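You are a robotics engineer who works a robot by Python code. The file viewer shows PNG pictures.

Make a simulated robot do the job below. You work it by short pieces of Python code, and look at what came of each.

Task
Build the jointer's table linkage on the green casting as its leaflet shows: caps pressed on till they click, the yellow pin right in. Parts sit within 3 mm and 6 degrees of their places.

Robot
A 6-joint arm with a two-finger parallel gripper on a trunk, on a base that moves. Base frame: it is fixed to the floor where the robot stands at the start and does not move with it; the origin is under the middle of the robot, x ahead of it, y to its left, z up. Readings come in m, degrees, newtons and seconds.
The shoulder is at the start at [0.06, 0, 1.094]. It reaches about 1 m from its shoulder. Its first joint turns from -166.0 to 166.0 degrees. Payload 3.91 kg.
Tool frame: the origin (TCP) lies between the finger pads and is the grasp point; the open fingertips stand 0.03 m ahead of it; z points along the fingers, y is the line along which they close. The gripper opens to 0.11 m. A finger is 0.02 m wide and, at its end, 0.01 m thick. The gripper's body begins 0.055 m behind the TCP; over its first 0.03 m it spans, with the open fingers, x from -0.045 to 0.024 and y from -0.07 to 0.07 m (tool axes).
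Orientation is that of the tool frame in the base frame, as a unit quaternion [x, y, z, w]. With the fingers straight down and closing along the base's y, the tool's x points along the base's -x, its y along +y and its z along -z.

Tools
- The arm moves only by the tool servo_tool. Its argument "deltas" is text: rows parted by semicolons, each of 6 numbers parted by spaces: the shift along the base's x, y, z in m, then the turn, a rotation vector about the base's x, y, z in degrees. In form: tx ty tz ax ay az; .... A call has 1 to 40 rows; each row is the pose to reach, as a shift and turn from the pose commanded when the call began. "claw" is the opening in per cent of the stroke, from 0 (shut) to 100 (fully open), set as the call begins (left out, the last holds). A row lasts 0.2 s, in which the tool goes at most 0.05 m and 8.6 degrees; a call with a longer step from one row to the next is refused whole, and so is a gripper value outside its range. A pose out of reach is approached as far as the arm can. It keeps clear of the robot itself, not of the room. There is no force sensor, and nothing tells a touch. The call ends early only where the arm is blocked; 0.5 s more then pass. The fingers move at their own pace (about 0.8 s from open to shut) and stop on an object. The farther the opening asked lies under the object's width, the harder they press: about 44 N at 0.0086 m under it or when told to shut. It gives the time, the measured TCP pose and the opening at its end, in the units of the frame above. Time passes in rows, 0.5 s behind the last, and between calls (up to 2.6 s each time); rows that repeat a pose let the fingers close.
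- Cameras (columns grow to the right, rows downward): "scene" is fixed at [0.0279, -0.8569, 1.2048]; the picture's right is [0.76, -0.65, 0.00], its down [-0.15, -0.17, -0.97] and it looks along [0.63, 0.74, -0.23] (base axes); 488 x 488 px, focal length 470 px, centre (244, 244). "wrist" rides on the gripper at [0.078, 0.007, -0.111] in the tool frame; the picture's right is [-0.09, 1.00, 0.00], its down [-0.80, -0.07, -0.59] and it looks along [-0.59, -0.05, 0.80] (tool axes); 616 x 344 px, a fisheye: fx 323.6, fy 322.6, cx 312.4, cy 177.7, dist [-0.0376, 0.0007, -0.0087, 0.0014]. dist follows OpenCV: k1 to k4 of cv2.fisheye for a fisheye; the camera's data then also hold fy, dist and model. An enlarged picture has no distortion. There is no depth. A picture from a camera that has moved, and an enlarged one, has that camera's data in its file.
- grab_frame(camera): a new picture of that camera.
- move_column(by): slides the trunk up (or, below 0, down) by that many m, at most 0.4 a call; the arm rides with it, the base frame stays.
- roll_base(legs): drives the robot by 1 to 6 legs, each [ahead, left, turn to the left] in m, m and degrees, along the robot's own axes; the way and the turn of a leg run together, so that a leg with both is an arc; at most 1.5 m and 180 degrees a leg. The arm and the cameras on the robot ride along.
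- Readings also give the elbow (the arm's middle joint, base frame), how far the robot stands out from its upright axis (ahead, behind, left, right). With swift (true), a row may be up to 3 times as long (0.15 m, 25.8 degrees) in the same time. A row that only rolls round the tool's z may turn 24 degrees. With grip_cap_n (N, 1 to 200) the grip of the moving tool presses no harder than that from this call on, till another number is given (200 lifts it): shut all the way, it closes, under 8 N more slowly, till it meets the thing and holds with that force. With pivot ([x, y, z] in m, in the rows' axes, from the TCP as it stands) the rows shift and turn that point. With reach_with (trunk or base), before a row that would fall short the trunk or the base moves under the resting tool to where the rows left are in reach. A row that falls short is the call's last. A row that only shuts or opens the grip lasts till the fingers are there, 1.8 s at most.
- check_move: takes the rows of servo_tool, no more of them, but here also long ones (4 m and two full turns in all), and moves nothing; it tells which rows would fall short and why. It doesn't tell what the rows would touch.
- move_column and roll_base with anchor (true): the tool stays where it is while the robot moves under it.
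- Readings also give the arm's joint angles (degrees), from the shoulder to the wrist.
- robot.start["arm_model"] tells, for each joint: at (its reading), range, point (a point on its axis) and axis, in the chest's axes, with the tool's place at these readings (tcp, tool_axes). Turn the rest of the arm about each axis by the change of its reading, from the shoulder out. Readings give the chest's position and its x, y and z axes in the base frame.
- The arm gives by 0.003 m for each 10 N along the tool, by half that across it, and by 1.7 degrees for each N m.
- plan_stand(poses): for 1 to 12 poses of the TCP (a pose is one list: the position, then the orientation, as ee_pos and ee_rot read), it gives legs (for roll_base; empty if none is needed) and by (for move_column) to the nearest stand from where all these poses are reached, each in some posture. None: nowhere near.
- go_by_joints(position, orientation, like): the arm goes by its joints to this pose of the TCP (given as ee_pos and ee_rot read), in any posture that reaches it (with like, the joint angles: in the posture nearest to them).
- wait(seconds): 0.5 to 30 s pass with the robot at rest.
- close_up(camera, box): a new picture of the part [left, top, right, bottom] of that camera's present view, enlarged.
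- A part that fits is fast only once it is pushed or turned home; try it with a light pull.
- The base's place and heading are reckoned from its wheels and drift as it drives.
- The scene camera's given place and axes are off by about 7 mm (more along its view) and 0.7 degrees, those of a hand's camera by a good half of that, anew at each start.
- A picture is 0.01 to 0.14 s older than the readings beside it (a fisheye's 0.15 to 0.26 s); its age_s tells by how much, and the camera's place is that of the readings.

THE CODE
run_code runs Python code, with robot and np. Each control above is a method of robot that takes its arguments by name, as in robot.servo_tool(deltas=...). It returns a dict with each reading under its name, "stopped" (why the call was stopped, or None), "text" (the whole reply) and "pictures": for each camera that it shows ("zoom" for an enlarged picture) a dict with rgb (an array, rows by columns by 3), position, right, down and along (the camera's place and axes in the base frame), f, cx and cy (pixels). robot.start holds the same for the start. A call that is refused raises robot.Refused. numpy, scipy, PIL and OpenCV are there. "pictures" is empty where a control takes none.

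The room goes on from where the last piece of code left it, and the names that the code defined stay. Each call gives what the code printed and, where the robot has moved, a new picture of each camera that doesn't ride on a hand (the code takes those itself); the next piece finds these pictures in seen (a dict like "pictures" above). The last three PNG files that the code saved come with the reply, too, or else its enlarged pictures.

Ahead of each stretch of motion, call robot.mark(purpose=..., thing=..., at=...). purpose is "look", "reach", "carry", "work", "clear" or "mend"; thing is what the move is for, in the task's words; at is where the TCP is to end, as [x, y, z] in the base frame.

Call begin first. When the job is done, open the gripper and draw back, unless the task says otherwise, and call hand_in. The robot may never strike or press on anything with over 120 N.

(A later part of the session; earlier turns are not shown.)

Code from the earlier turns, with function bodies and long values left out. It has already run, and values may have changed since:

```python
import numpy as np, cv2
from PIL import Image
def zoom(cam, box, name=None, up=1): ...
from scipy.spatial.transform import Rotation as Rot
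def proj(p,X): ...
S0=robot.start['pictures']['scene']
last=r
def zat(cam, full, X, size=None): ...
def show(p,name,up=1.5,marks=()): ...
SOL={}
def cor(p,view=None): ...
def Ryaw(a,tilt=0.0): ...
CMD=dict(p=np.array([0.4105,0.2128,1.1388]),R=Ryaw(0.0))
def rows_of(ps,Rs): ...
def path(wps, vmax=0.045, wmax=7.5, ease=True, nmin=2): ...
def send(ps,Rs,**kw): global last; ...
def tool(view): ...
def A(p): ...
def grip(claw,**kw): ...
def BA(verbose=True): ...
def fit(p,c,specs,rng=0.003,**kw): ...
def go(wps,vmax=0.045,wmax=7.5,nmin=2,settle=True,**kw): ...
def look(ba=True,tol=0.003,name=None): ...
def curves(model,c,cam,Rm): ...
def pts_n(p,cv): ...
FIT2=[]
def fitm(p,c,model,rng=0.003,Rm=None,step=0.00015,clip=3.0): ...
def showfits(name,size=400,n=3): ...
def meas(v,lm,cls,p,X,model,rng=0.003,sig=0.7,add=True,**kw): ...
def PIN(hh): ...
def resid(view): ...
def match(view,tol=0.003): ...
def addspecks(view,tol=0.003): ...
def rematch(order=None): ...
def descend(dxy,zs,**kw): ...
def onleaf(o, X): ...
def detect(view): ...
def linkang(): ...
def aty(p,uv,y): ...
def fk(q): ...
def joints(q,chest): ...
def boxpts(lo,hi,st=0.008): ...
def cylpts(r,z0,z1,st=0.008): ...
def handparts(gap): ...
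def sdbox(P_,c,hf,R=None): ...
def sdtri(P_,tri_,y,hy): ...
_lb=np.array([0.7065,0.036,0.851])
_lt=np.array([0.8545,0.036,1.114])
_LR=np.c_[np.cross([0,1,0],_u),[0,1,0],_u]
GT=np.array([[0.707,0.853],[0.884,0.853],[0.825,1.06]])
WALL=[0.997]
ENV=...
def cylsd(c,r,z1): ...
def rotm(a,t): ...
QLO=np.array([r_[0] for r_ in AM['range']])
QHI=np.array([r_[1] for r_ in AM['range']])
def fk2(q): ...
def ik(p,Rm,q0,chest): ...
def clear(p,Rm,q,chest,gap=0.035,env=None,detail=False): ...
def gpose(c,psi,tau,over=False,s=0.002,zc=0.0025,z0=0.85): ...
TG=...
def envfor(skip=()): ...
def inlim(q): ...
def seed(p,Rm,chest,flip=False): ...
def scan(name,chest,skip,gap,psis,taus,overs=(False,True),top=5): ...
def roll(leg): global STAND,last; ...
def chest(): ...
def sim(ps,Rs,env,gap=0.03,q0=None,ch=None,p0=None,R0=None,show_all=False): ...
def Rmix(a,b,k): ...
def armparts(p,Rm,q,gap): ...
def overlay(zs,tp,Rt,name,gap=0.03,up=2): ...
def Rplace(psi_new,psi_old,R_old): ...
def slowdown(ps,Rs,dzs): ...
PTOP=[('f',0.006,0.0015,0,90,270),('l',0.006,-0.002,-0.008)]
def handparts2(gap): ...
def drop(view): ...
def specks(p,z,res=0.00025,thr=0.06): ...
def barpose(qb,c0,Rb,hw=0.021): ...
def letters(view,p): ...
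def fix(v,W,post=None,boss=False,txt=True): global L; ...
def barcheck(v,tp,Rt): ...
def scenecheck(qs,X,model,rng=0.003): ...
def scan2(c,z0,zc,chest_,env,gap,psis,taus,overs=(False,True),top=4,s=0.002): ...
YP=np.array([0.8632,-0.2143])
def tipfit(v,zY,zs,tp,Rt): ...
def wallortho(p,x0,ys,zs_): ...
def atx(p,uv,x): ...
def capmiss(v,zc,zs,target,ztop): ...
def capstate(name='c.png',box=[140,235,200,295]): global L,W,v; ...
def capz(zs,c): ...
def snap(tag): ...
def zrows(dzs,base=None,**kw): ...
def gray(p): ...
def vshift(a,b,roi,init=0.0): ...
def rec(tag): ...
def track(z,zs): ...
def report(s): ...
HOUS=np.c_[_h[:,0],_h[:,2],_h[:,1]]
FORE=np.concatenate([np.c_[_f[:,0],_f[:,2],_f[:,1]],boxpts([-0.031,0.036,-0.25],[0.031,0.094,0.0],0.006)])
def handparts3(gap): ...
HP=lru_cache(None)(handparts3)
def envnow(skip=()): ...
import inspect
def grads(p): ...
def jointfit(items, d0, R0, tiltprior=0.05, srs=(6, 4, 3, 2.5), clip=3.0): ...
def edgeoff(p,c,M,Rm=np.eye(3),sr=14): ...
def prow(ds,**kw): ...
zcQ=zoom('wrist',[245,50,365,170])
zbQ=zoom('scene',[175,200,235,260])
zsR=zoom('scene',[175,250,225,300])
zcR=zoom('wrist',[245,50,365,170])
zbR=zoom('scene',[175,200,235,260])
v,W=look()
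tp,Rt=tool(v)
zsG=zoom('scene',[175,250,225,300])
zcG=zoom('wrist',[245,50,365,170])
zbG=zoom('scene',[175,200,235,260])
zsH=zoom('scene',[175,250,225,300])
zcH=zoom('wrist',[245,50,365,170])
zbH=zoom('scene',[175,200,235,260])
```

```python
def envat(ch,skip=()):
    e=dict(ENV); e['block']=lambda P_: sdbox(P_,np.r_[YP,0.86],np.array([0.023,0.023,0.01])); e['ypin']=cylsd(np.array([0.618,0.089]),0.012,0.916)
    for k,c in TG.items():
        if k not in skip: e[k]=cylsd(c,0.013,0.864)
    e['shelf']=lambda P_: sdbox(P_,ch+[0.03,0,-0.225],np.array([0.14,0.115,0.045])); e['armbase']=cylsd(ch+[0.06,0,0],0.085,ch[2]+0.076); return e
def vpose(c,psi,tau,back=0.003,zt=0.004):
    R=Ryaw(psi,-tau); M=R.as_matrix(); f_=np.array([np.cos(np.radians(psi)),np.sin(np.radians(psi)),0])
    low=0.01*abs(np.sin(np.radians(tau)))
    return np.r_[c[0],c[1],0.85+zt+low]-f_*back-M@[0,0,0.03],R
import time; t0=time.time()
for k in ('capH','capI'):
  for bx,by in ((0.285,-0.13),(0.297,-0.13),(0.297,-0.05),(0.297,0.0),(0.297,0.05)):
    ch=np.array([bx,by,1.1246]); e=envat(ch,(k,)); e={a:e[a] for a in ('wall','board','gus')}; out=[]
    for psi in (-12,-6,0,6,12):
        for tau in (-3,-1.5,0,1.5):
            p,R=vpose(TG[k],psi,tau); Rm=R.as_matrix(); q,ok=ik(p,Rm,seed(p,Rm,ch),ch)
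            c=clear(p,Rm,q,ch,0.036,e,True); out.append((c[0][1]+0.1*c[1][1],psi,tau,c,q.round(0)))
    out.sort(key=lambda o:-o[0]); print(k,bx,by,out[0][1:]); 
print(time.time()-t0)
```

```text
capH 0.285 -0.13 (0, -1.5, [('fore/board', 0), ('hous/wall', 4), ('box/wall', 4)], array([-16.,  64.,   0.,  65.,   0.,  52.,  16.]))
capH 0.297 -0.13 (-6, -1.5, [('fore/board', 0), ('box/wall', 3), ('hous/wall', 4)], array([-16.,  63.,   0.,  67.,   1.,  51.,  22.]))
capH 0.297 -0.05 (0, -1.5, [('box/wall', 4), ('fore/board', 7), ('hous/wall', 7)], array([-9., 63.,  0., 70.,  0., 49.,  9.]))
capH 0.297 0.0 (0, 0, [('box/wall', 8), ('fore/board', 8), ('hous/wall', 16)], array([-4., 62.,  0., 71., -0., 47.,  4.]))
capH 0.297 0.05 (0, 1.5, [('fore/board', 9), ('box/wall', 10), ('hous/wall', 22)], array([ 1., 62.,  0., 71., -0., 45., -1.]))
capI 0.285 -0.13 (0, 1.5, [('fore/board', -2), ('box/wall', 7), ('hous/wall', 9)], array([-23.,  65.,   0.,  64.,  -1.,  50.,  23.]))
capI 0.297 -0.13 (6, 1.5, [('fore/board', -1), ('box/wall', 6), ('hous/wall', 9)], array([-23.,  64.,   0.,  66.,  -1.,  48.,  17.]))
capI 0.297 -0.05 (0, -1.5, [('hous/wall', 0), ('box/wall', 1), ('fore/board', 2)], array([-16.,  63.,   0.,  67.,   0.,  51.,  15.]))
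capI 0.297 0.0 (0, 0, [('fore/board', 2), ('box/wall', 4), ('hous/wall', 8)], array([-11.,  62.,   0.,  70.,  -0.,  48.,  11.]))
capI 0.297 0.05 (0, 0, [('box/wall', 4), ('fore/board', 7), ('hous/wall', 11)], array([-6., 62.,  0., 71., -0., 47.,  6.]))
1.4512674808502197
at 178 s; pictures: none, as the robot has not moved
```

```python
from scipy.optimize import minimize
def lpose(c,psi,tau,lam,back=0.003,zt=0.0045):
    R=Rot.from_euler('z',psi,degrees=True)*Rot.from_euler('x',lam,degrees=True)*Ryaw(0,-tau); M=R.as_matrix(); f_=np.array([np.cos(np.radians(psi)),np.sin(np.radians(psi)),0])
    low=0.01*abs(np.sin(np.radians(tau)))
    return np.r_[c[0],c[1],0.85+zt+low]-f_*back-M@[0,0,0.03],R
def cl(k,ch,psi,tau,lam,back,e,det=False,zt=0.005):
    p,R=lpose(TG[k],psi,tau,lam,back,zt); Rm=R.as_matrix(); q,ok=ik(p,Rm,seed(p,Rm,ch),ch)
    _,_,ax,pt=fk2(q); parts=armparts(p,Rm,q,0.036); r={(a,b):f(P_).min() for b,f in e.items() for a,P_ in parts.items()}
    if det: return [(a+'/'+b,round(x*1000,1)) for (a,b),x in sorted(r.items(),key=lambda t:t[1])[:4]],q.round(0)
    x=np.array(list(r.values()))*1000; return -np.log(np.exp(-x/1.0).sum())
e3={a:ENV[a] for a in ('wall','board','gus')}
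t0=time.time()
for k in ('capH','capI'):
  for bx,by in ((0.285,-0.13),(0.297,-0.03),(0.297,0.05)):
    ch=np.array([bx,by,1.1246])
    for lam in (-8,-4,0,4,8,12):
        s=minimize(lambda x:-cl(k,ch,x[0],x[1],lam,0.004,e3),[0,0],method='Nelder-Mead',options=dict(xatol=0.2,fatol=0.1,initial_simplex=[[0,0],[5,0],[0,1.5]]))
        print(k,bx,by,'lam',lam,s.x.round(1),cl(k,ch,*s.x,lam,0.004,e3,True))
print(time.time()-t0)
```

```text
capH 0.285 -0.13 lam -8 [1.  0.2] ([('fore/board', np.float64(-1.2)), ('hous/wall', np.float64(7.7)), ('box/wall', np.float64(9.5)), ('neck/wall', np.float64(21.0))], array([-19.,  65.,   0.,  67., -10.,  51.,  25.]))
capH 0.285 -0.13 lam -4 [0.4 0. ] ([('fore/board', np.float64(-1.6)), ('hous/wall', np.float64(8.4)), ('box/wall', np.float64(8.9)), ('neck/wall', np.float64(20.3))], array([-18.,  64.,   0.,  67.,  -5.,  51.,  21.]))
capH 0.285 -0.13 lam 0 [5. 2.] ([('fore/board', np.float64(-1.3)), ('box/wall', np.float64(11.7)), ('hous/wall', np.float64(18.6)), ('neck/wall', np.float64(25.3))], array([-16.,  63.,   0.,  68.,  -1.,  47.,  12.]))
capH 0.285 -0.13 lam 4 [ 1.5 -1.5] ([('fore/board', np.float64(5.5)), ('box/wall', np.float64(5.8)), ('hous/wall', np.float64(6.8)), ('neck/wall', np.float64(14.6))], array([-15.,  64.,   0.,  65.,   5.,  52.,  10.]))
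capH 0.285 -0.13 lam 8 [ 1.6 -0.1] ([('fore/board', np.float64(9.0)), ('box/wall', np.float64(9.0)), ('hous/wall', np.float64(14.9)), ('neck/wall', np.float64(20.0))], array([-13.,  63.,   0.,  66.,  10.,  50.,   5.]))
capH 0.285 -0.13 lam 12 [1.6 0.4] ([('fore/board', np.float64(9.3)), ('box/wall', np.float64(10.0)), ('hous/wall', np.float64(19.8)), ('neck/wall', np.float64(21.5))], array([-12.,  63.,   0.,  66.,  15.,  50.,   0.]))
capH 0.297 -0.03 lam -8 [-0.7  0.6] ([('fore/board', np.float64(-1.4)), ('box/wall', np.float64(9.2)), ('hous/wall', np.float64(10.9)), ('neck/wall', np.float64(21.2))], array([-10.,  62.,   0.,  73., -11.,  46.,  19.]))
capH 0.297 -0.03 lam -4 [ 1.4 -2.4] ([('fore/board', np.float64(2.6)), ('hous/wall', np.float64(2.7)), ('box/wall', np.float64(3.6)), ('neck/wall', np.float64(10.9))], array([-9., 63.,  0., 70., -5., 50., 10.]))
capH 0.297 -0.03 lam 0 [ 1.5 -0.7] ([('fore/board', np.float64(7.3)), ('box/wall', np.float64(7.7)), ('hous/wall', np.float64(12.3)), ('neck/wall', np.float64(17.8))], array([-7., 62.,  0., 71.,  0., 48.,  6.]))
capH 0.297 -0.03 lam 4 [1.5 0.9] ([('fore/board', np.float64(10.8)), ('box/wall', np.float64(10.9)), ('hous/wall', np.float64(22.0)), ('neck/wall', np.float64(22.8))], array([-6., 61.,  0., 71.,  5., 46.,  0.]))
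capH 0.297 -0.03 lam 8 [1.5 1.4] ([('box/wall', np.float64(11.7)), ('fore/board', np.float64(12.0)), ('hous/wall', np.float64(21.2)), ('fore/wall', np.float64(22.2))], array([-4., 61.,  0., 70., 11., 47., -5.]))
capH 0.297 -0.03 lam 12 [1.5 1.8] ([('box/wall', np.float64(12.4)), ('fore/board', np.float64(13.1)), ('fore/wall', np.float64(16.0)), ('hous/wall', np.float64(20.2))], array([ -2.,  62.,   0.,  70.,  16.,  48., -10.]))
capH 0.297 0.05 lam -8 [-1.9  0. ] ([('fore/board', np.float64(0.1)), ('box/wall', np.float64(7.2)), ('hous/wall', np.float64(11.5)), ('neck/wall', np.float64(18.6))], array([ -2.,  62.,   0.,  72., -11.,  46.,  12.]))
capH 0.297 0.05 lam -4 [ 1.5 -1.4] ([('box/wall', np.float64(6.1)), ('fore/board', np.float64(6.4)), ('hous/wall', np.float64(10.9)), ('neck/wall', np.float64(15.1))], array([-1., 63.,  0., 70., -5., 49.,  3.]))
capH 0.297 0.05 lam 0 [1.5 0.7] ([('box/wall', np.float64(10.6)), ('fore/board', np.float64(11.0)), ('hous/wall', np.float64(20.1)), ('neck/wall', np.float64(22.4))], array([ 1., 62.,  0., 71., -0., 46., -2.]))
capH 0.297 0.05 lam 4 [1.5 1.4] ([('box/wall', np.float64(11.7)), ('fore/board', np.float64(12.3)), ('fore/wall', np.float64(18.1)), ('hous/wall', np.float64(19.8))], array([ 2., 62.,  0., 70.,  6., 47., -7.]))
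capH 0.297 0.05 lam 8 [1.5 2.2] ([('fore/board', np.float64(12.8)), ('box/wall', np.float64(13.1)), ('fore/wall', np.float64(13.8)), ('hous/wall', np.float64(20.7))], array([  4.,  62.,   0.,  69.,  11.,  48., -13.]))
capH 0.297 0.05 lam 12 [0.5 3.4] ([('fore/board', np.float64(11.7)), ('fore/wall', np.float64(12.2)), ('box/wall', np.float64(15.2)), ('hous/wall', np.float64(24.0))], array([  6.,  62.,   0.,  69.,  16.,  48., -17.]))
capI 0.285 -0.13 lam -8 [-0.6  0.3] ([('fore/board', np.float64(-1.5)), ('hous/wall', np.float64(2.0)), ('box/wall', np.float64(5.0)), ('neck/wall', np.float64(16.9))], array([-25.,  67.,   0.,  61.,  -9.,  55.,  31.]))
capI 0.285 -0.13 lam -4 [1.4 1. ] ([('fore/board', np.float64(-1.6)), ('hous/wall', np.float64(7.0)), ('box/wall', np.float64(7.4)), ('neck/wall', np.float64(19.3))], array([-24.,  66.,   0.,  63.,  -5.,  52.,  26.]))
capI 0.285 -0.13 lam 0 [29.4  0.6] ([('fore/board', np.float64(-1.2)), ('box/wall', np.float64(2.0)), ('body/wall', np.float64(4.1)), ('hous/wall', np.float64(6.0))], array([-22.,  65.,   0.,  63.,   0.,  51.,  -7.]))
capI 0.285 -0.13 lam 4 [10.9 -0.3] ([('fore/board', np.float64(-0.6)), ('box/wall', np.float64(0.7)), ('hous/wall', np.float64(2.2)), ('neck/wall', np.float64(13.0))], array([-21.,  65.,   0.,  62.,   5.,  53.,   7.]))
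capI 0.285 -0.13 lam 8 [ 1.4 -0.5] ([('box/wall', np.float64(4.4)), ('fore/board', np.float64(4.5)), ('hous/wall', np.float64(6.0)), ('neck/wall', np.float64(14.8))], array([-19.,  65.,   0.,  62.,  10.,  52.,  12.]))
capI 0.285 -0.13 lam 12 [1.5 0.5] ([('fore/board', np.float64(6.1)), ('box/wall', np.float64(6.6)), ('hous/wall', np.float64(12.8)), ('neck/wall', np.float64(18.2))], array([-18.,  64.,   0.,  63.,  15.,  50.,   7.]))
capI 0.297 -0.03 lam -8 [ 8.4 -0.3] ([('fore/board', np.float64(-1.5)), ('box/wall', np.float64(4.7)), ('hous/wall', np.float64(6.5)), ('neck/wall', np.float64(18.2))], array([-17.,  63.,   0.,  71., -11.,  48.,  16.]))
capI 0.297 -0.03 lam -4 [-4.8  3. ] ([('fore/board', np.float64(-1.5)), ('box/wall', np.float64(8.0)), ('hous/wall', np.float64(15.4)), ('neck/wall', np.float64(22.6))], array([-16.,  62.,   0.,  73.,  -7.,  44.,  25.]))
capI 0.297 -0.03 lam 0 [ 1.4 -1.2] ([('fore/board', np.float64(2.2)), ('box/wall', np.float64(2.8)), ('hous/wall', np.float64(3.2)), ('neck/wall', np.float64(12.1))], array([-14.,  63.,   0.,  69.,   0.,  50.,  12.]))
capI 0.297 -0.03 lam 4 [1.4 0.5] ([('box/wall', np.float64(6.5)), ('fore/board', np.float64(7.2)), ('hous/wall', np.float64(12.4)), ('neck/wall', np.float64(18.0))], array([-12.,  62.,   0.,  70.,   5.,  47.,   7.]))
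capI 0.297 -0.03 lam 8 [1.5 1.9] ([('box/wall', np.float64(8.9)), ('fore/board', np.float64(9.5)), ('hous/wall', np.float64(21.2)), ('neck/wall', np.float64(21.4))], array([-11.,  61.,   0.,  70.,  11.,  46.,   2.]))
capI 0.297 -0.03 lam 12 [1.5 2.6] ([('fore/board', np.float64(9.8)), ('box/wall', np.float64(10.0)), ('neck/wall', np.float64(22.9)), ('hous/wall', np.float64(23.3))], array([-9., 61.,  0., 70., 16., 45., -3.]))
capI 0.297 0.05 lam -8 [ 1.2 -1.7] ([('fore/board', np.float64(-0.7)), ('hous/wall', np.float64(-0.4)), ('box/wall', np.float64(1.3)), ('neck/wall', np.float64(9.7))], array([ -9.,  63.,   0.,  71., -10.,  50.,  15.]))
capI 0.297 0.05 lam -4 [ 1.5 -1.5] ([('box/wall', np.float64(2.0)), ('fore/board', np.float64(2.0)), ('hous/wall', np.float64(2.9)), ('neck/wall', np.float64(10.7))], array([-8., 63.,  0., 70., -5., 49., 10.]))
capI 0.297 0.05 lam 0 [1.4 0.3] ([('box/wall', np.float64(6.1)), ('fore/board', np.float64(7.0)), ('hous/wall', np.float64(13.1)), ('neck/wall', np.float64(17.6))], array([-6., 62.,  0., 71., -0., 47.,  5.]))
capI 0.297 0.05 lam 4 [1.5 2.2] ([('box/wall', np.float64(9.3)), ('fore/board', np.float64(9.9)), ('neck/wall', np.float64(22.1)), ('hous/wall', np.float64(23.4))], array([-5., 61.,  0., 72.,  5., 45., -1.]))
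capI 0.297 0.05 lam 8 [1.5 2.9] ([('box/wall', np.float64(10.6)), ('fore/board', np.float64(10.7)), ('fore/wall', np.float64(22.9)), ('hous/wall', np.float64(23.2))], array([-3., 61.,  0., 71., 11., 45., -6.]))
capI 0.297 0.05 lam 12 [1.5 3.4] ([('fore/board', np.float64(11.2)), ('box/wall', np.float64(11.4)), ('fore/wall', np.float64(16.9)), ('hous/wall', np.float64(22.5))], array([ -1.,  61.,   0.,  70.,  17.,  46., -11.]))
10.781385660171509
at 178 s; pictures: none, as the robot has not moved
```

```python
print(GT)
ch=np.array([0.297,0.05,1.1246])
def Rl(psi,tau,lam): return Rot.from_euler('x',lam,degrees=True)*Rot.from_euler('y',-tau,degrees=True)*Ryaw(psi)
def clp(p,R,ch,e,det=False,gap=0.036,T=1.0):
    Rm=R.as_matrix(); q,ok=ik(p,Rm,seed(p,Rm,ch),ch); parts=armparts(p,Rm,q,gap); r={(a,b):f(P_).min() for b,f in e.items() for a,P_ in parts.items()}
    if det: return [(a+'/'+b,round(float(x*1000),1)) for (a,b),x in sorted(r.items(),key=lambda t:t[1])[:3]],q.round(0)
    x=np.array(list(r.values()))*1000; return -T*np.log(np.exp(-x/T).sum())
for y in (-0.022,0.048):
  print('y',y)
  for z in (1.10,1.05,1.0,0.98,0.96,0.94,0.92,0.90):
    row=[]
    for psi in (0,15,30,45,60,75,90):
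        xs=np.arange(0.918,0.95,0.002); c=[clp(np.array([x,y,z]),Rl(psi,0,0),ch,e3,T=0.1) for x in xs]; i=int(np.argmax(c)); row.append('%d:%.3f/%4.1f'%(psi,xs[i],c[i]))
    print(z,' '.join(row))
print('sideways')
for y in (-0.2,-0.15,-0.12,-0.09,-0.05):
  for z in (0.90,0.915,0.93,0.945):
    row=[]
    for psi in (-30,-15,0,15,30):
        xs=np.arange(0.918,0.96,0.002); c=[clp(np.array([x,y,z]),Rl(psi,0,0),ch,e3,T=0.1) for x in xs]; i=int(np.argmax(c)); row.append('%d:%.3f/%4.1f'%(psi,xs[i],c[i]))
    print(y,z,' '.join(row))
```

```text
[[0.707 0.853]
 [0.884 0.853]
 [0.825 1.06 ]]
y -0.022
1.1 0:0.918/36.1 15:0.918/33.2 30:0.918/32.6 45:0.918/25.9 60:0.918/21.4 75:0.918/21.1 90:0.918/24.9
1.05 0:0.918/36.1 15:0.922/27.8 30:0.928/22.5 45:0.928/14.5 60:0.928/10.4 75:0.928/10.5 90:0.928/14.8
1.0 0:0.918/ 3.2 15:0.918/ 1.4 30:0.944/-0.8 45:0.942/ 1.0 60:0.932/ 7.1 75:0.926/11.3 90:0.926/15.1
0.98 0:0.944/-1.3 15:0.932/-1.5 30:0.948/-0.7 45:0.944/-0.1 60:0.932/ 5.8 75:0.922/17.0 90:0.922/20.9
0.96 0:0.948/-0.1 15:0.948/-0.2 30:0.948/ 2.6 45:0.938/ 5.3 60:0.928/11.4 75:0.918/21.1 90:0.918/24.9
0.94 0:0.946/ 7.9 15:0.944/ 6.1 30:0.942/ 8.4 45:0.934/ 9.9 60:0.922/16.7 75:0.918/21.1 90:0.918/24.9
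0.92 0:0.940/12.5 15:0.940/11.2 30:0.936/12.9 45:0.930/12.2 60:0.920/17.8 75:0.918/19.9 90:0.920/21.1
0.9 0:0.936/17.0 15:0.934/16.1 30:0.938/12.6 45:0.932/10.1 60:0.926/11.8 75:0.926/11.8 90:0.930/12.9
y 0.048
1.1 0:0.918/34.2 15:0.918/31.3 30:0.918/30.8 45:0.918/24.1 60:0.918/19.6 75:0.918/19.3 90:0.918/23.1
1.05 0:0.918/34.2 15:0.922/27.3 30:0.928/20.8 45:0.928/14.1 60:0.928/ 9.6 75:0.928/ 9.3 90:0.928/13.1
1.0 0:0.918/ 3.2 15:0.918/ 1.4 30:0.944/-0.8 45:0.942/ 0.1 60:0.932/ 5.6 75:0.926/11.2 90:0.926/15.0
0.98 0:0.944/-1.3 15:0.932/-1.5 30:0.948/-0.7 45:0.942/-1.1 60:0.932/ 5.6 75:0.920/15.4 90:0.920/19.6
0.96 0:0.948/-0.1 15:0.948/-0.2 30:0.946/ 2.0 45:0.938/ 4.1 60:0.926/10.4 75:0.918/19.3 90:0.918/23.1
0.94 0:0.946/ 6.2 15:0.944/ 5.3 30:0.942/ 6.8 45:0.932/ 9.8 60:0.922/15.6 75:0.918/19.3 90:0.918/23.1
0.92 0:0.940/12.2 15:0.938/10.7 30:0.936/12.8 45:0.926/14.4 60:0.922/15.5 75:0.922/15.3 90:0.924/16.6
0.9 0:0.940/12.2 15:0.938/11.3 30:0.936/10.9 45:0.932/ 8.2 60:0.930/ 7.3 75:0.930/ 7.2 90:0.932/ 8.2
sideways
-0.2 0.9 -30:0.930/15.4 -15:0.930/15.4 0:0.930/15.4 15:0.930/15.4 30:0.930/15.4
-0.2 0.915 -30:0.930/15.4 -15:0.934/11.5 0:0.934/11.5 15:0.922/22.1 30:0.922/22.1
-0.2 0.93 -30:0.934/11.5 -15:0.938/ 7.6 0:0.938/ 7.6 15:0.918/26.0 30:0.918/26.9
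-0.2 0.945 -30:0.938/ 7.6 -15:0.940/ 4.5 0:0.942/ 3.7 15:0.918/25.2 30:0.918/26.9
-0.15 0.9 -30:0.938/10.9 -15:0.940/10.9 0:0.934/16.7 15:0.934/16.7 30:0.932/16.7
-0.15 0.915 -30:0.938/12.8 -15:0.938/12.8 0:0.938/12.8 15:0.938/12.8 30:0.934/15.8
-0.15 0.93 -30:0.936/14.3 -15:0.940/ 9.6 0:0.942/ 8.8 15:0.942/ 8.8 30:0.938/12.6
-0.15 0.945 -30:0.940/10.5 -15:0.944/ 5.7 0:0.946/ 4.9 15:0.946/ 4.9 30:0.942/ 8.8
-0.12 0.9 -30:0.938/14.9 -15:0.946/ 7.3 0:0.946/ 6.5 15:0.936/17.7 30:0.934/17.6
-0.12 0.915 -30:0.936/16.9 -15:0.944/ 9.0 0:0.944/ 8.4 15:0.940/13.7 30:0.936/15.4
-0.12 0.93 -30:0.938/14.9 -15:0.942/10.8 0:0.944/10.2 15:0.944/ 9.7 30:0.940/11.5
-0.12 0.945 -30:0.942/10.9 -15:0.946/ 7.3 0:0.948/ 6.2 15:0.948/ 5.7 30:0.944/ 7.7
-0.09 0.9 -30:0.934/17.4 -15:0.936/15.4 0:0.950/ 5.8 15:0.948/ 4.9 30:0.934/17.4
-0.09 0.915 -30:0.932/18.2 -15:0.938/14.5 0:0.948/ 7.8 15:0.946/ 6.9 30:0.936/15.4
-0.09 0.93 -30:0.936/14.3 -15:0.942/10.5 0:0.946/ 9.8 15:0.944/ 8.9 30:0.940/11.5
-0.09 0.945 -30:0.940/10.5 -15:0.946/ 6.5 0:0.948/ 7.2 15:0.946/ 5.4 30:0.944/ 7.7
-0.05 0.9 -30:0.934/16.5 -15:0.934/16.5 0:0.936/17.6 15:0.944/ 7.6 30:0.944/ 7.3
-0.05 0.915 -30:0.932/18.2 -15:0.938/13.5 0:0.940/14.8 15:0.942/ 9.4 30:0.942/ 9.3
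-0.05 0.93 -30:0.936/14.3 -15:0.940/ 9.6 0:0.944/10.8 15:0.942/ 9.2 30:0.940/11.3
-0.05 0.945 -30:0.940/10.5 -15:0.944/ 5.7 0:0.948/ 6.8 15:0.946/ 5.4 30:0.944/ 7.3
at 178 s; pictures: none, as the robot has not moved
```

```python
print(SOL['B'])
S=robot.grab_frame(camera='scene')['pictures']['scene']
zl=cor(zoom('scene',[60,260,288,488])); im=cv2.resize(zl['rgb'],None,fx=2,fy=2,interpolation=cv2.INTER_CUBIC); im=(255*(im/255.)**0.55).astype(np.uint8)
def line(im,p,a,b,col,up=2):
    u=(proj(p,np.array([a,b],float))+0.5)*up-0.5; cv2.line(im,tuple(u[0].round().astype(int)),tuple(u[1].round().astype(int)),col,1,cv2.LINE_AA)
line(im,zl,(0.505,0.277,0.2),(0.505,0.277,0.8),(0,255,255)); line(im,zl,(0.55,0.277,0.2),(0.55,0.277,0.8),(255,0,255)); line(im,zl,(0.505,0.322,0.2),(0.505,0.322,0.8),(255,255,0))
line(im,zl,(0.479-0.027*0.35,0.35,0.85),(0.479+0.027*0.5,-0.5,0.85),(0,255,0))
Image.fromarray(im).save('l.png')
s0=cor(S0); im=cv2.resize(s0['rgb'],None,fx=2,fy=2,interpolation=cv2.INTER_CUBIC); im=(255*(im/255.)**0.55).astype(np.uint8)
line(im,s0,(0.505,0.277,0.2),(0.505,0.277,0.8),(0,255,255)); line(im,s0,(0.55,0.277,0.2),(0.55,0.277,0.8),(255,0,255)); line(im,s0,(0.505,0.322,0.2),(0.505,0.322,0.8),(255,255,0)); line(im,s0,(0.479-0.027*0.35,0.35,0.85),(0.479+0.027*0.5,-0.5,0.85),(0,255,0)); line(im,s0,(0.523,-0.431,0.2),(0.523,-0.431,0.8),(0,255,255))
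Image.fromarray(im).save('l0.png')
```

```text
{0: array([-0.0013, -0.0017,  0.0023]), 2: array([-0.0013, -0.0001,  0.0003])}
at 178 s; pictures: l.png, l0.png
```

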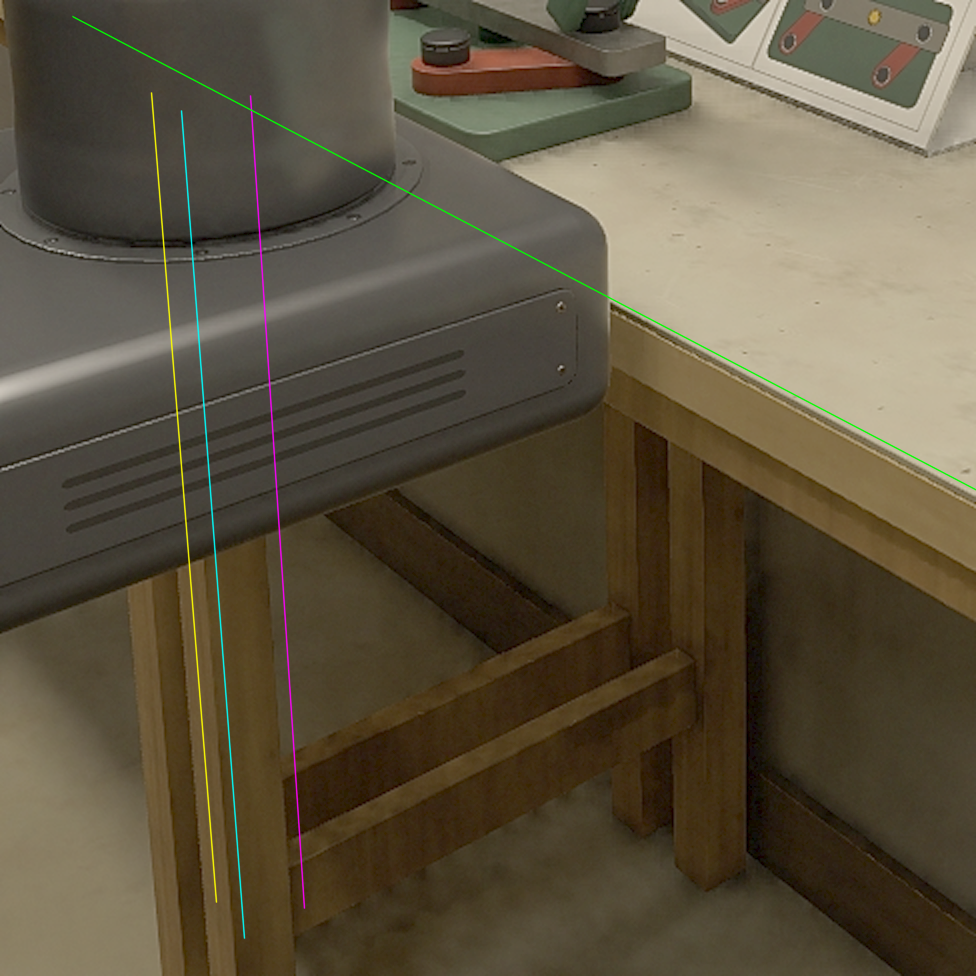

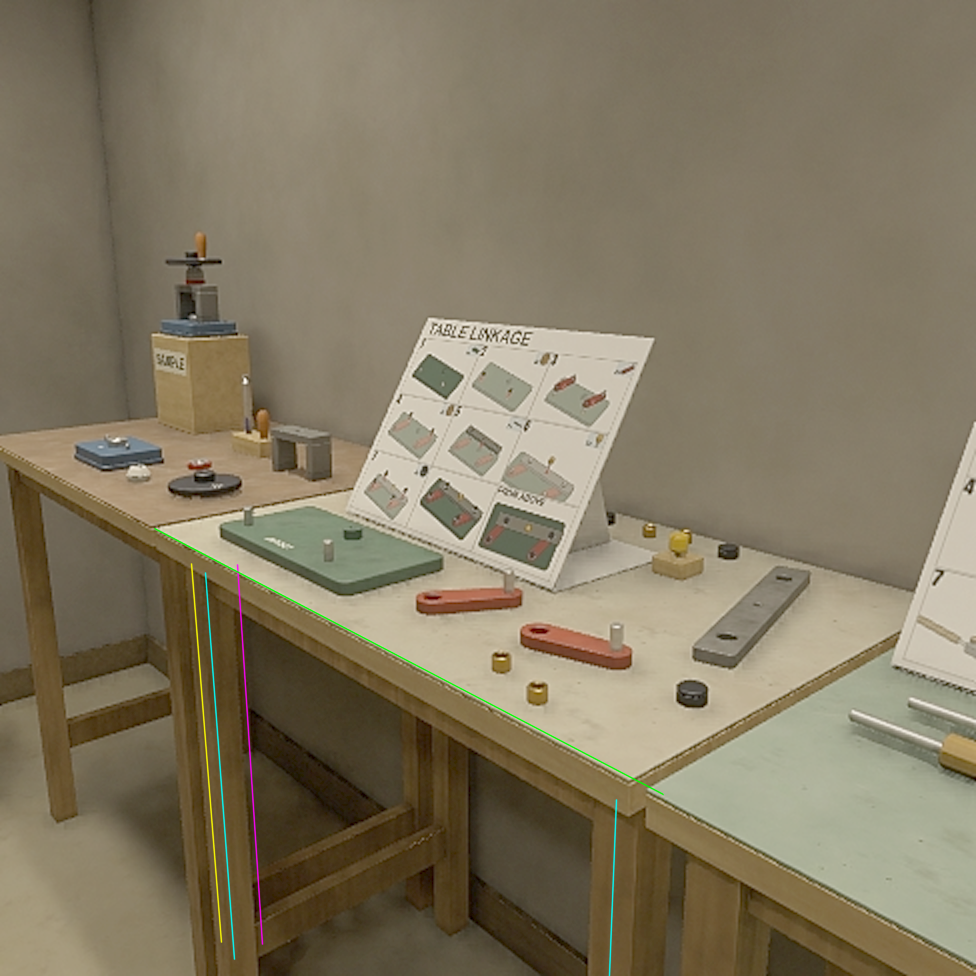

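```python
robot.mark(purpose='clear',thing='second black cap on the right link pin',at=[0.62,-0.06,1.0])
grip(33)
zbI=zoom('scene',[175,200,235,260]); print('hand body rose px',vshift(zbH,zbI,(150,100,400,260)))
p0=CMD['p'].copy()
wps=[(p0+[0,-0.012,0.03],None),((0.62,-0.06,1.0),Ryaw(90))]
ps,Rs=path(wps); sim(ps,Rs,envat(chest()),0.037); send(ps,Rs)
robot.mark(purpose='reach',thing='third black cap behind the leaflet',at=[0.947,0.048,0.885])
z0_=last['chest position'][2]; r=robot.move_column(by=0.03); last=r; print(r['text']); CMD['p']=CMD['p']+[0,0,r['chest position'][2]-z0_]
roll([0.0115,0.179,0])
v,W=look(name='w.png'); L=BA(False); tp,Rt=tool(v); print(tp,tp-CMD['p'],np.degrees((Rt*CMD['R'].inv()).as_rotvec()),chest())
```

```text
t 179.2 cmd [ 0.6158 -0.0157  0.9314] err mm [ 4.6  0.8 -1.6] rot [-0.02  0.29  0.16] gap 0.0368 trunk [-0.51, 0.03] q [-10.0, 34.6, 0.0, 118.6, 57.3, 35.9, -130.2]
hand body rose px (np.float32(-1.6760254), np.float32(-6.5783234), 0.9946239801561122)
rows 7 max joint step 13.4 worst (74, 0, [('fing/ypin', 74), ('fing/board', 81), ('fing/plate', 83)]) end [('fing/board', 107), ('fing/gus', 110), ('body/board', 124)] [-28.  19.   0. 123.  -0.  38. -62.]
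t 181.1 cmd [ 0.62 -0.06  1.  ] err mm [ 3.6  0.2 -2.4] rot [ 0.16 -0.   -0.16] gap 0.0368 trunk [-0.51, 0.03] q [-27.4, 19.0, 0.0, 122.4, 0.2, 38.5, -62.8]
time_s: 182.1
ee_pos: [0.6228, -0.0595, 1.0298]
ee_rot: [-0.706, 0.708, 0.001, 0.003]
finger_gap: 0.0368
joint angles: [-27.2, 18.7, 0.0, 122.4, 0.3, 38.7, -63.0]
elbow: [0.4295, -0.0907, 1.5435]
trunk travel left (down, up): [-0.54, 0.0]
robot x, y, heading: [0.2888, -0.1294, 0.2]
stands out: [0.393, 0.28, 0.28, 0.28]
chest position: [0.2864, -0.1296, 1.123]
chest axes: [[1.0, -0.0001, -0.0003], [0.0001, 1.0, -0.0003], [0.0003, 0.0003, 1.0]]
time_s: 183.9
ee_pos: [0.634, 0.12, 1.0297]
ee_rot: [-0.707, 0.707, 0.0, 0.002]
finger_gap: 0.0368
joint angles: [-27.3, 18.6, 0.0, 122.4, 0.3, 38.7, -62.9]
elbow: [0.4369, 0.0895, 1.5461]
trunk travel left (down, up): [-0.538, 0.002]
robot x, y, heading: [0.2986, 0.0497, -0.1]
stands out: [0.393, 0.28, 0.28, 0.28]
chest position: [0.298, 0.0502, 1.124]
chest axes: [[1.0, 0.0001, -0.0003], [-0.0001, 1.0, -0.0005], [0.0003, 0.0005, 1.0]]
cmd [0.6302 0.1174 1.0286]
W62 specks (7, 7, array([-0.5, -2. ]))
[0.6342 0.1174 1.0297] [0.0041 0.     0.0011] [ 0.1622 -0.063   0.1767] [0.2961 0.0487 1.124 ]
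at 184 s; pictures: scene, w.png
```

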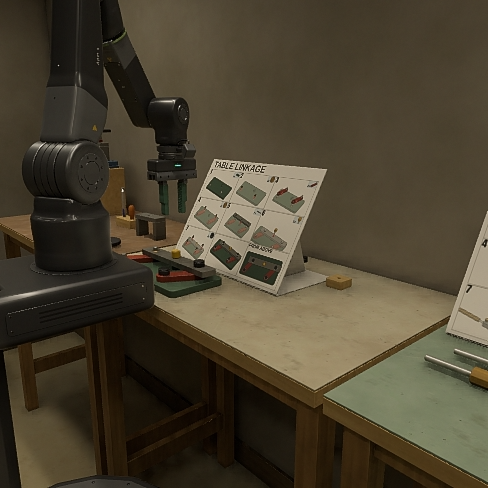

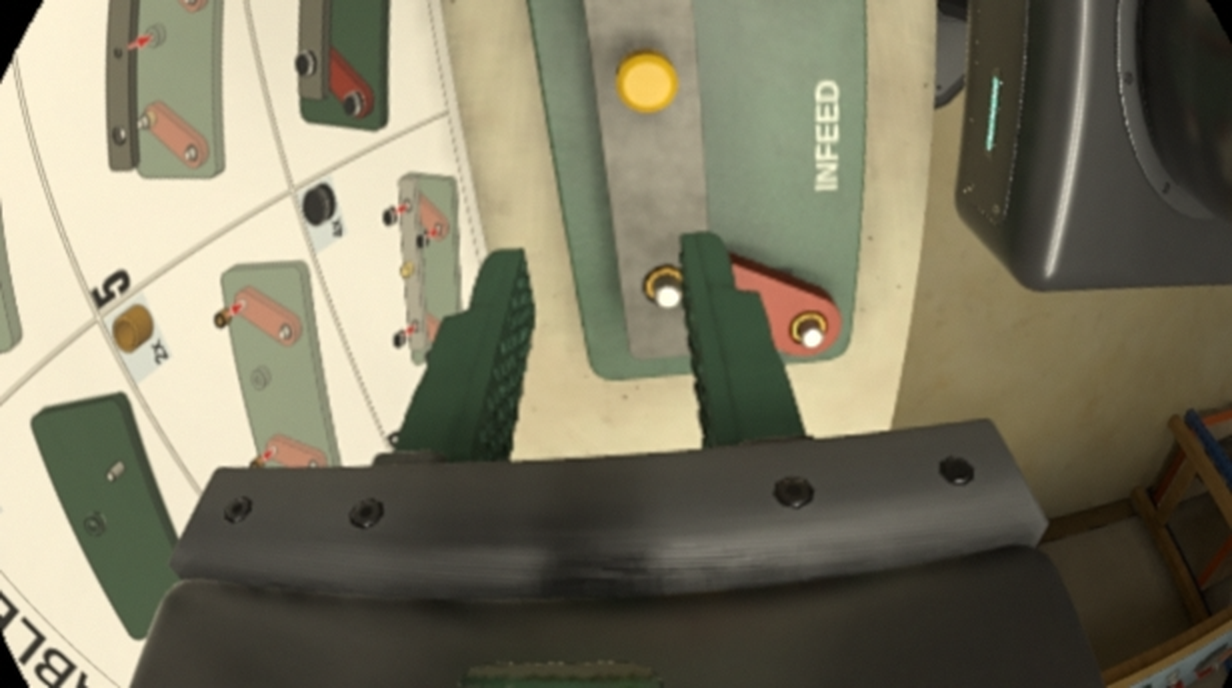

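```python
FIT2.clear()
tp,Rt=fix(v,W,post=['postL'],txt=True)
q=cor(W,v)
PINL=meas(v,'pinL','',zat('wrist',q,np.r_[0.6159,0.1844,0.905],60),np.r_[0.6159,0.1844,0.9053],PTOP,0.003,add=False)
SEATL=meas(v,'seatL','',zat('wrist',q,np.r_[0.6159,0.1844,0.9],60),np.r_[0.6159,0.1844,0.8958],[('c',0.0107,0,-120,120)],0.002,add=False)
print(L['postL'],SOL['B'],chest())
showfits('f.png',400,3)
S=seen['scene']; zs=zoom('scene',[110,60,350,300]); overlay(zs,tp,Rt,'o.png',gap=0.0368,up=2)
```

```text
letters 6
W62 postL [0.546  0.2224 0.8915] (0.21, 58, 64)
tool [0.6342 0.1174 1.0296] [0.004 0.    0.001] [ 0.1782 -0.0701  0.1797] []
W62 pinL [0.6162 0.1844 0.9053] (0.46, 49, 64)
W62 seatL [0.6164 0.1839 0.8958] (0.21, 39, 48)
[0.546  0.2223 0.8915] {0: array([-0.0013, -0.0017,  0.0023]), 2: array([-0.0013, -0.0001,  0.0003]), 3: array([-0.0019, -0.0017,  0.0004])} [0.296  0.0487 1.124 ]
at 184 s; pictures: f.png, o.png
```

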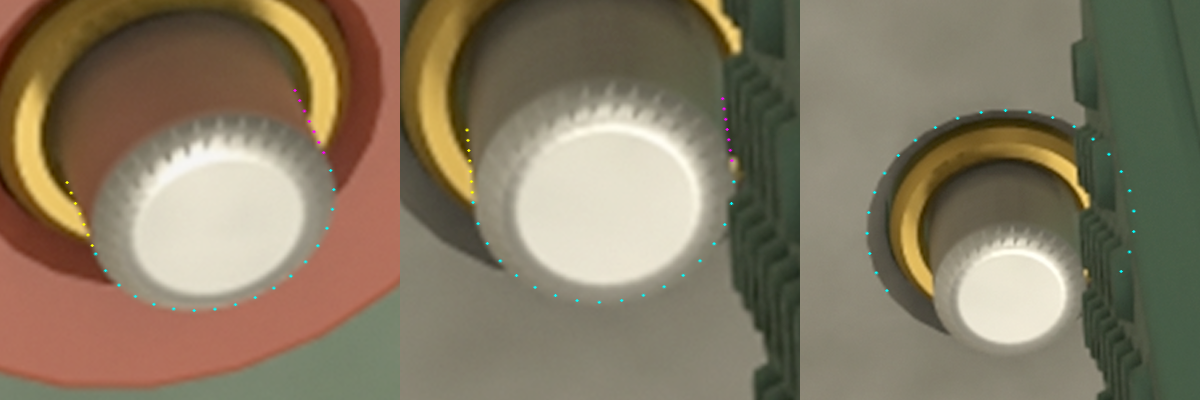

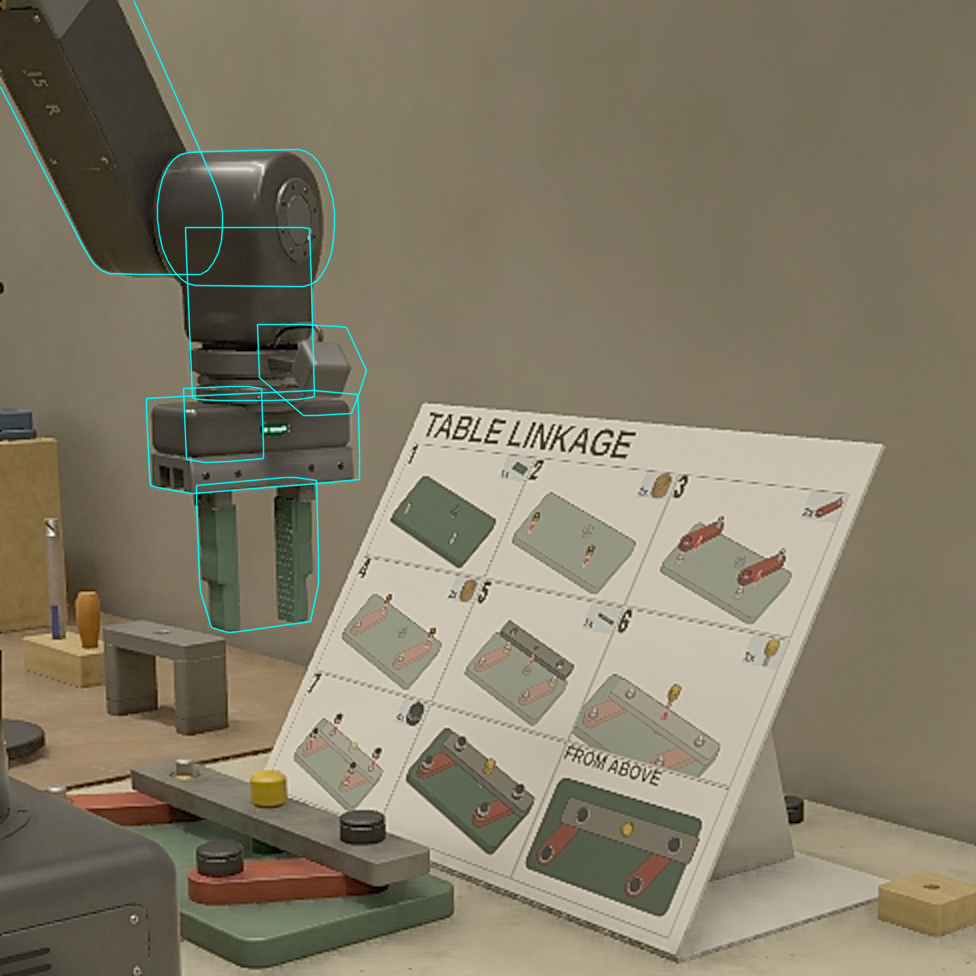

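```python
OFF=np.array([0.004,0.0005,0.0]); R90=Ryaw(90)
env=envat(chest(),('capH',))
wps=[((0.69,0.08,1.14),R90),((0.79,0.03,1.19),R90),((0.885,-0.012,1.19),R90),(A((0.924,-0.022,1.15)),R90),(A((0.925,-0.022,1.115)),R90)]
ps,Rs=path(wps); sim(ps,Rs,env,0.037,show_all=True)
print(robot.check_move(deltas=rows_of(ps,Rs))['text'])
```

```text
0 [0.636 0.113 1.049] True True [-26.  16.   0. 121.  -0.  43. -64.] [('fing/ypin', 93), ('fing/board', 114), ('fing/gus', 122)]
1 [0.652 0.102 1.087] True True [-23.  12.   0. 116.  -0.  52. -67.] [('fing/board', 119), ('fing/ypin', 122), ('fing/gus', 129)]
2 [0.673 0.09  1.122] True True [-19.  11.   0. 110.  -0.  59. -71.] [('fing/board', 120), ('body/board', 137), ('fing/gus', 137)]
3 [0.701 0.074 1.15 ] True True [-15.  12.   0. 104.  -0.  64. -75.] [('fing/board', 109), ('body/board', 130), ('fing/gus', 136)]
4 [0.734 0.057 1.172] True True [-11.  14.   0.  97.  -0.  69. -79.] [('fing/board', 92), ('body/board', 128), ('fing/gus', 140)]
5 [0.77  0.039 1.187] True True [ -8.  17.   0.  90.  -0.  72. -82.] [('fing/board', 69), ('body/board', 130), ('fing/gus', 150)]
6 [0.809 0.021 1.19 ] True True [ -5.  22.   0.  84.  -0.  74. -85.] [('fing/board', 48), ('body/board', 130), ('body/wall', 133)]
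7 [0.847 0.003 1.19 ] True True [ -2.  27.   0.  77.  -0.  76. -88.] [('fing/board', 45), ('body/wall', 114), ('body/board', 130)]
8 [ 0.887 -0.013  1.19 ] True True [ -0.  32.   0.  69.  -0.  79. -89.] [('fing/board', 45), ('body/wall', 75), ('hous/wall', 96)]
9 [ 0.917 -0.022  1.162] True True [  0.  37.   0.  66.  -0.  77. -90.] [('body/wall', 26), ('fing/board', 37), ('hous/wall', 46)]
10 [ 0.921 -0.022  1.13 ] True True [  1.  40.   0.  67.  -0.  73. -91.] [('body/wall', 22), ('fing/board', 31), ('hous/wall', 42)]
11 [ 0.921 -0.022  1.115] True True [  1.  40.   0.  68.  -0.  71. -91.] [('body/wall', 22), ('fing/board', 30), ('hous/wall', 42)]
rows 12 max joint step 8.6 worst (22, 10, [('body/wall', 22), ('fing/board', 31), ('hous/wall', 42)]) end [('body/wall', 22), ('fing/board', 30), ('hous/wall', 42)] [  1.  40.   0.  68.  -0.  71. -91.]
every row is in reach
at 184 s; pictures: scene
```

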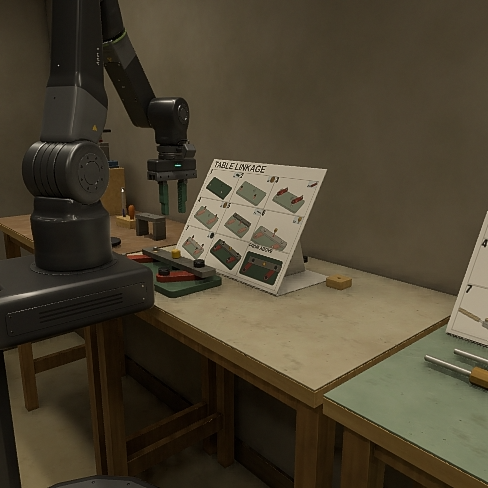

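```python
robot.mark(purpose='reach',thing='third black cap behind the leaflet',at=[0.945,-0.022,0.885])
wps=[((0.69,0.08,1.14),R90),((0.79,0.03,1.19),R90),((0.88,-0.012,1.188),R90),(A((0.918,-0.022,1.15)),R90),(A((0.923,-0.022,1.10)),R90)]
ps,Rs=path(wps); sim(ps,Rs,env,0.037); send(ps,Rs)
v,W=look(name='w.png'); L=BA(False); tp,Rt=tool(v); print(tp,tp-CMD['p'],np.degrees((Rt*CMD['R'].inv()).as_rotvec()),chest(),resid(v))
zs=zoom('scene',[220,50,420,250]); overlay(zs,tp,Rt,'o.png',gap=0.0368,up=2)
```

```text
rows 12 max joint step 8.7 worst (24, 10, [('body/wall', 24), ('fing/board', 28), ('hous/wall', 44)]) end [('body/wall', 24), ('fing/board', 28), ('hous/wall', 44)] [  1.  41.   0.  70.  -0.  69. -91.]
t 186.9 cmd [ 0.919  -0.0225  1.1   ] err mm [6.8 2.  0.1] rot [ 0.24 -0.08  0.  ] gap 0.0368 trunk [-0.538, 0.002] q [0.6, 41.3, 0.0, 69.1, 0.3, 69.5, -90.6]
W63 specks (10, 13, array([1.3, 2. ]))
[ 0.9244 -0.0203  1.1004] [0.0054 0.0022 0.0004] [ 0.2545 -0.031  -0.0262] [0.2985 0.0484 1.1235] [('k71', [0.991, -0.07], [0.3, 0.6], ['W24', 'W25', 'W26', 'W30', 'W31', 'W42', 'W56', 'W57', 'W58', 'W63']), ('k106', [0.937, 0.213], [-0.1, -0.0], ['W56', 'W63']), ('k108', [0.945, 0.142], [-0.0, 0.0], ['W56', 'W57', 'W63']), ('k109', [0.951, 0.166], [-0.2, -0.0], ['W56', 'W57', 'W63']), ('k110', [0.971, 0.126], [0.0, -0.0], ['W56', 'W63']), ('k69', [0.98, 0.086], [-0.0, -0.0], ['W24', 'W63']), ('k96', [0.57, -0.075], [0.1, -0.1], ['W42', 'W48', 'W49', 'W50', 'W51', 'W52', 'W53', 'W54', 'W55', 'W63']), ('k97', [0.59, -0.089], [0.2, -0.2], ['W42', 'W48', 'W49', 'W50', 'W51', 'W52', 'W53', 'W54', 'W55', 'W63']), ('k98', [0.602, -0.048], [0.2, -0.0], ['W42', 'W63']), ('k47', [0.484, 0.221], [-0.9, -0.4], ['W7', 'W0', 'W10', 'W27', 'W28', 'W29', 'W32', 'W33', 'W34', 'W43', 'W61',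 'W62', 'W63'])]
at 187 s; pictures: scene, w.png, o.png
```

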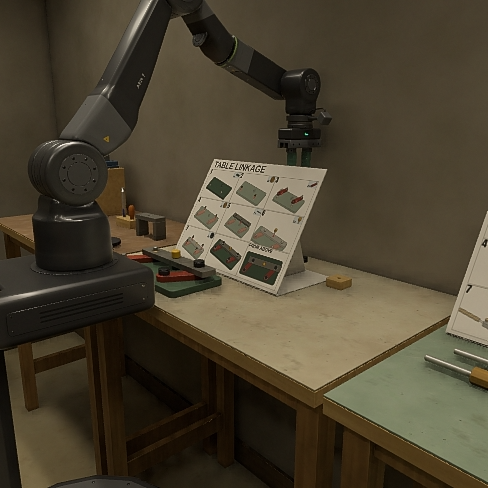

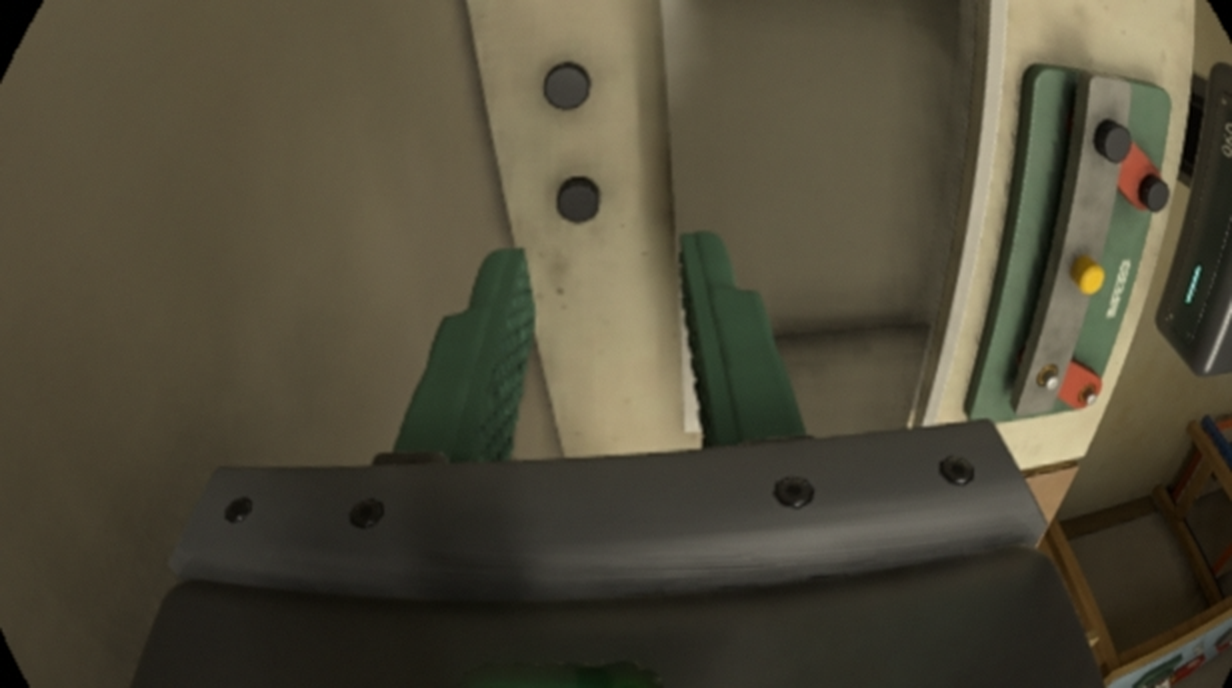

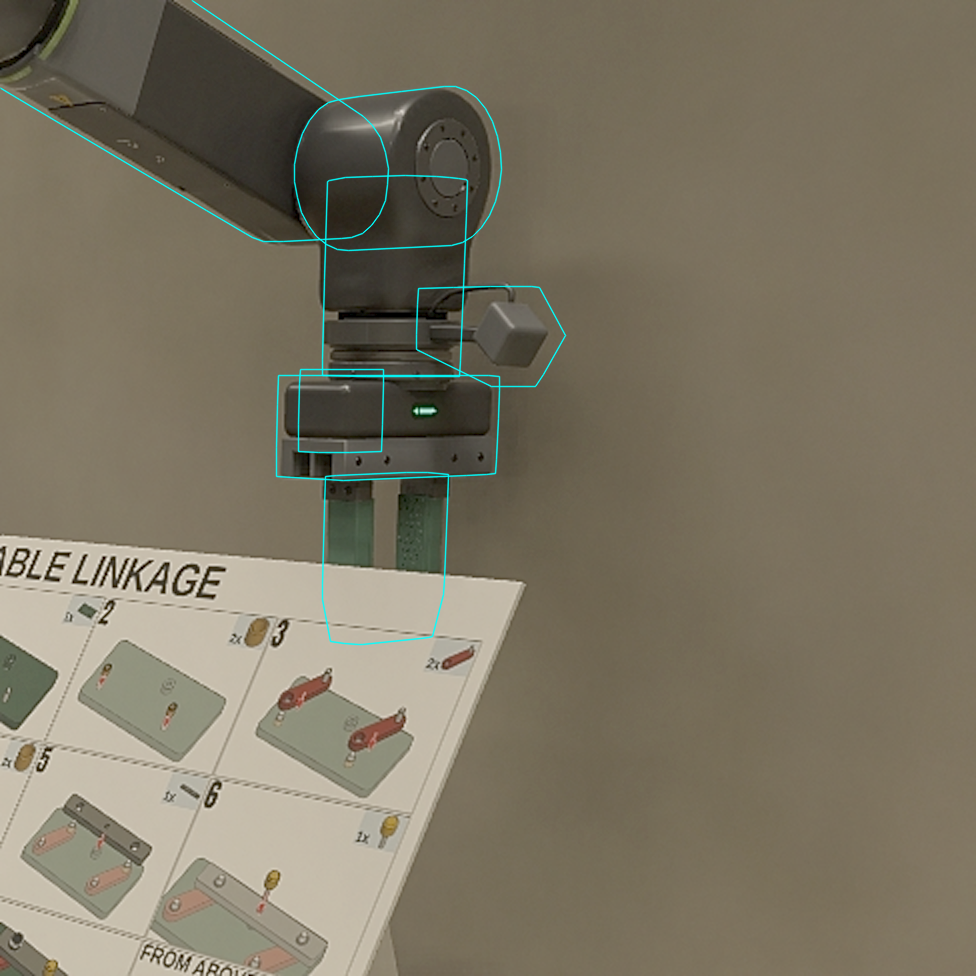

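```python
FIT2.clear(); q=cor(W,v)
CAP14=[('f',0.013,0.001,0,90,270),('c',0.013,-0.014,-80,80)]
for k in ('capH','capI'): meas(v,k,'cap',zat('wrist',q,np.r_[TG[k],0.86],60),np.r_[TG[k],0.864],CAP14,0.003,add=False)
showfits('f.png',350,2)
print(_lb,_lt,_LR,WALL)
ys=np.linspace(-0.173,0.2455,60); top=np.array([_lt+_LR[:,1]*(y-_lt[1]) for y in ys]); nb=_LR[:,0]
im=cv2.resize(W['rgb'],None,fx=2.5,fy=2.5,interpolation=cv2.INTER_CUBIC); im=(255*(im/255.)**0.7).astype(np.uint8)
def dots(im,p,X,col,up):
    for u in (proj(p,X)+0.5)*up-0.5: cv2.circle(im,(int(u[0]*16),int(u[1]*16)),16,col,-1,cv2.LINE_AA,4)
dots(im,q,top+nb*0.002,(255,0,0),2.5); dots(im,q,top-nb*0.002,(0,0,255),2.5); dots(im,q,np.c_[WALL[0]-0.026*ys,ys,0*ys+0.85],(0,255,0),2.5)
dots(im,q,np.array([[0.884+(0.825-0.884)*t,0.163,0.853+(1.06-0.853)*t] for t in np.linspace(0,1,20)]),(255,0,255),2.5)
Image.fromarray(im).save('w.png')
im=cv2.resize(zs['rgb'],None,fx=2,fy=2,interpolation=cv2.INTER_CUBIC); dots(im,cor(zs),top+nb*0.002,(255,0,0),2); dots(im,cor(zs),top-nb*0.002,(0,0,255),2); Image.fromarray(im[450:700,:600]).resize((1200,500)).save('s.png')
```

```text
W63 capH [ 0.9492 -0.023   0.864 ] (0.82, 67, 68)
W63 capI [0.9512 0.0478 0.864 ] (0.36, 51, 68)
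[0.7065 0.036  0.851 ] [0.8545 0.036  1.114 ] [[ 0.8715  0.      0.4904]
 [ 0.      1.      0.    ]
 [-0.4904  0.      0.8715]] [1.0]
at 187 s; pictures: f.png, w.png, s.png
```

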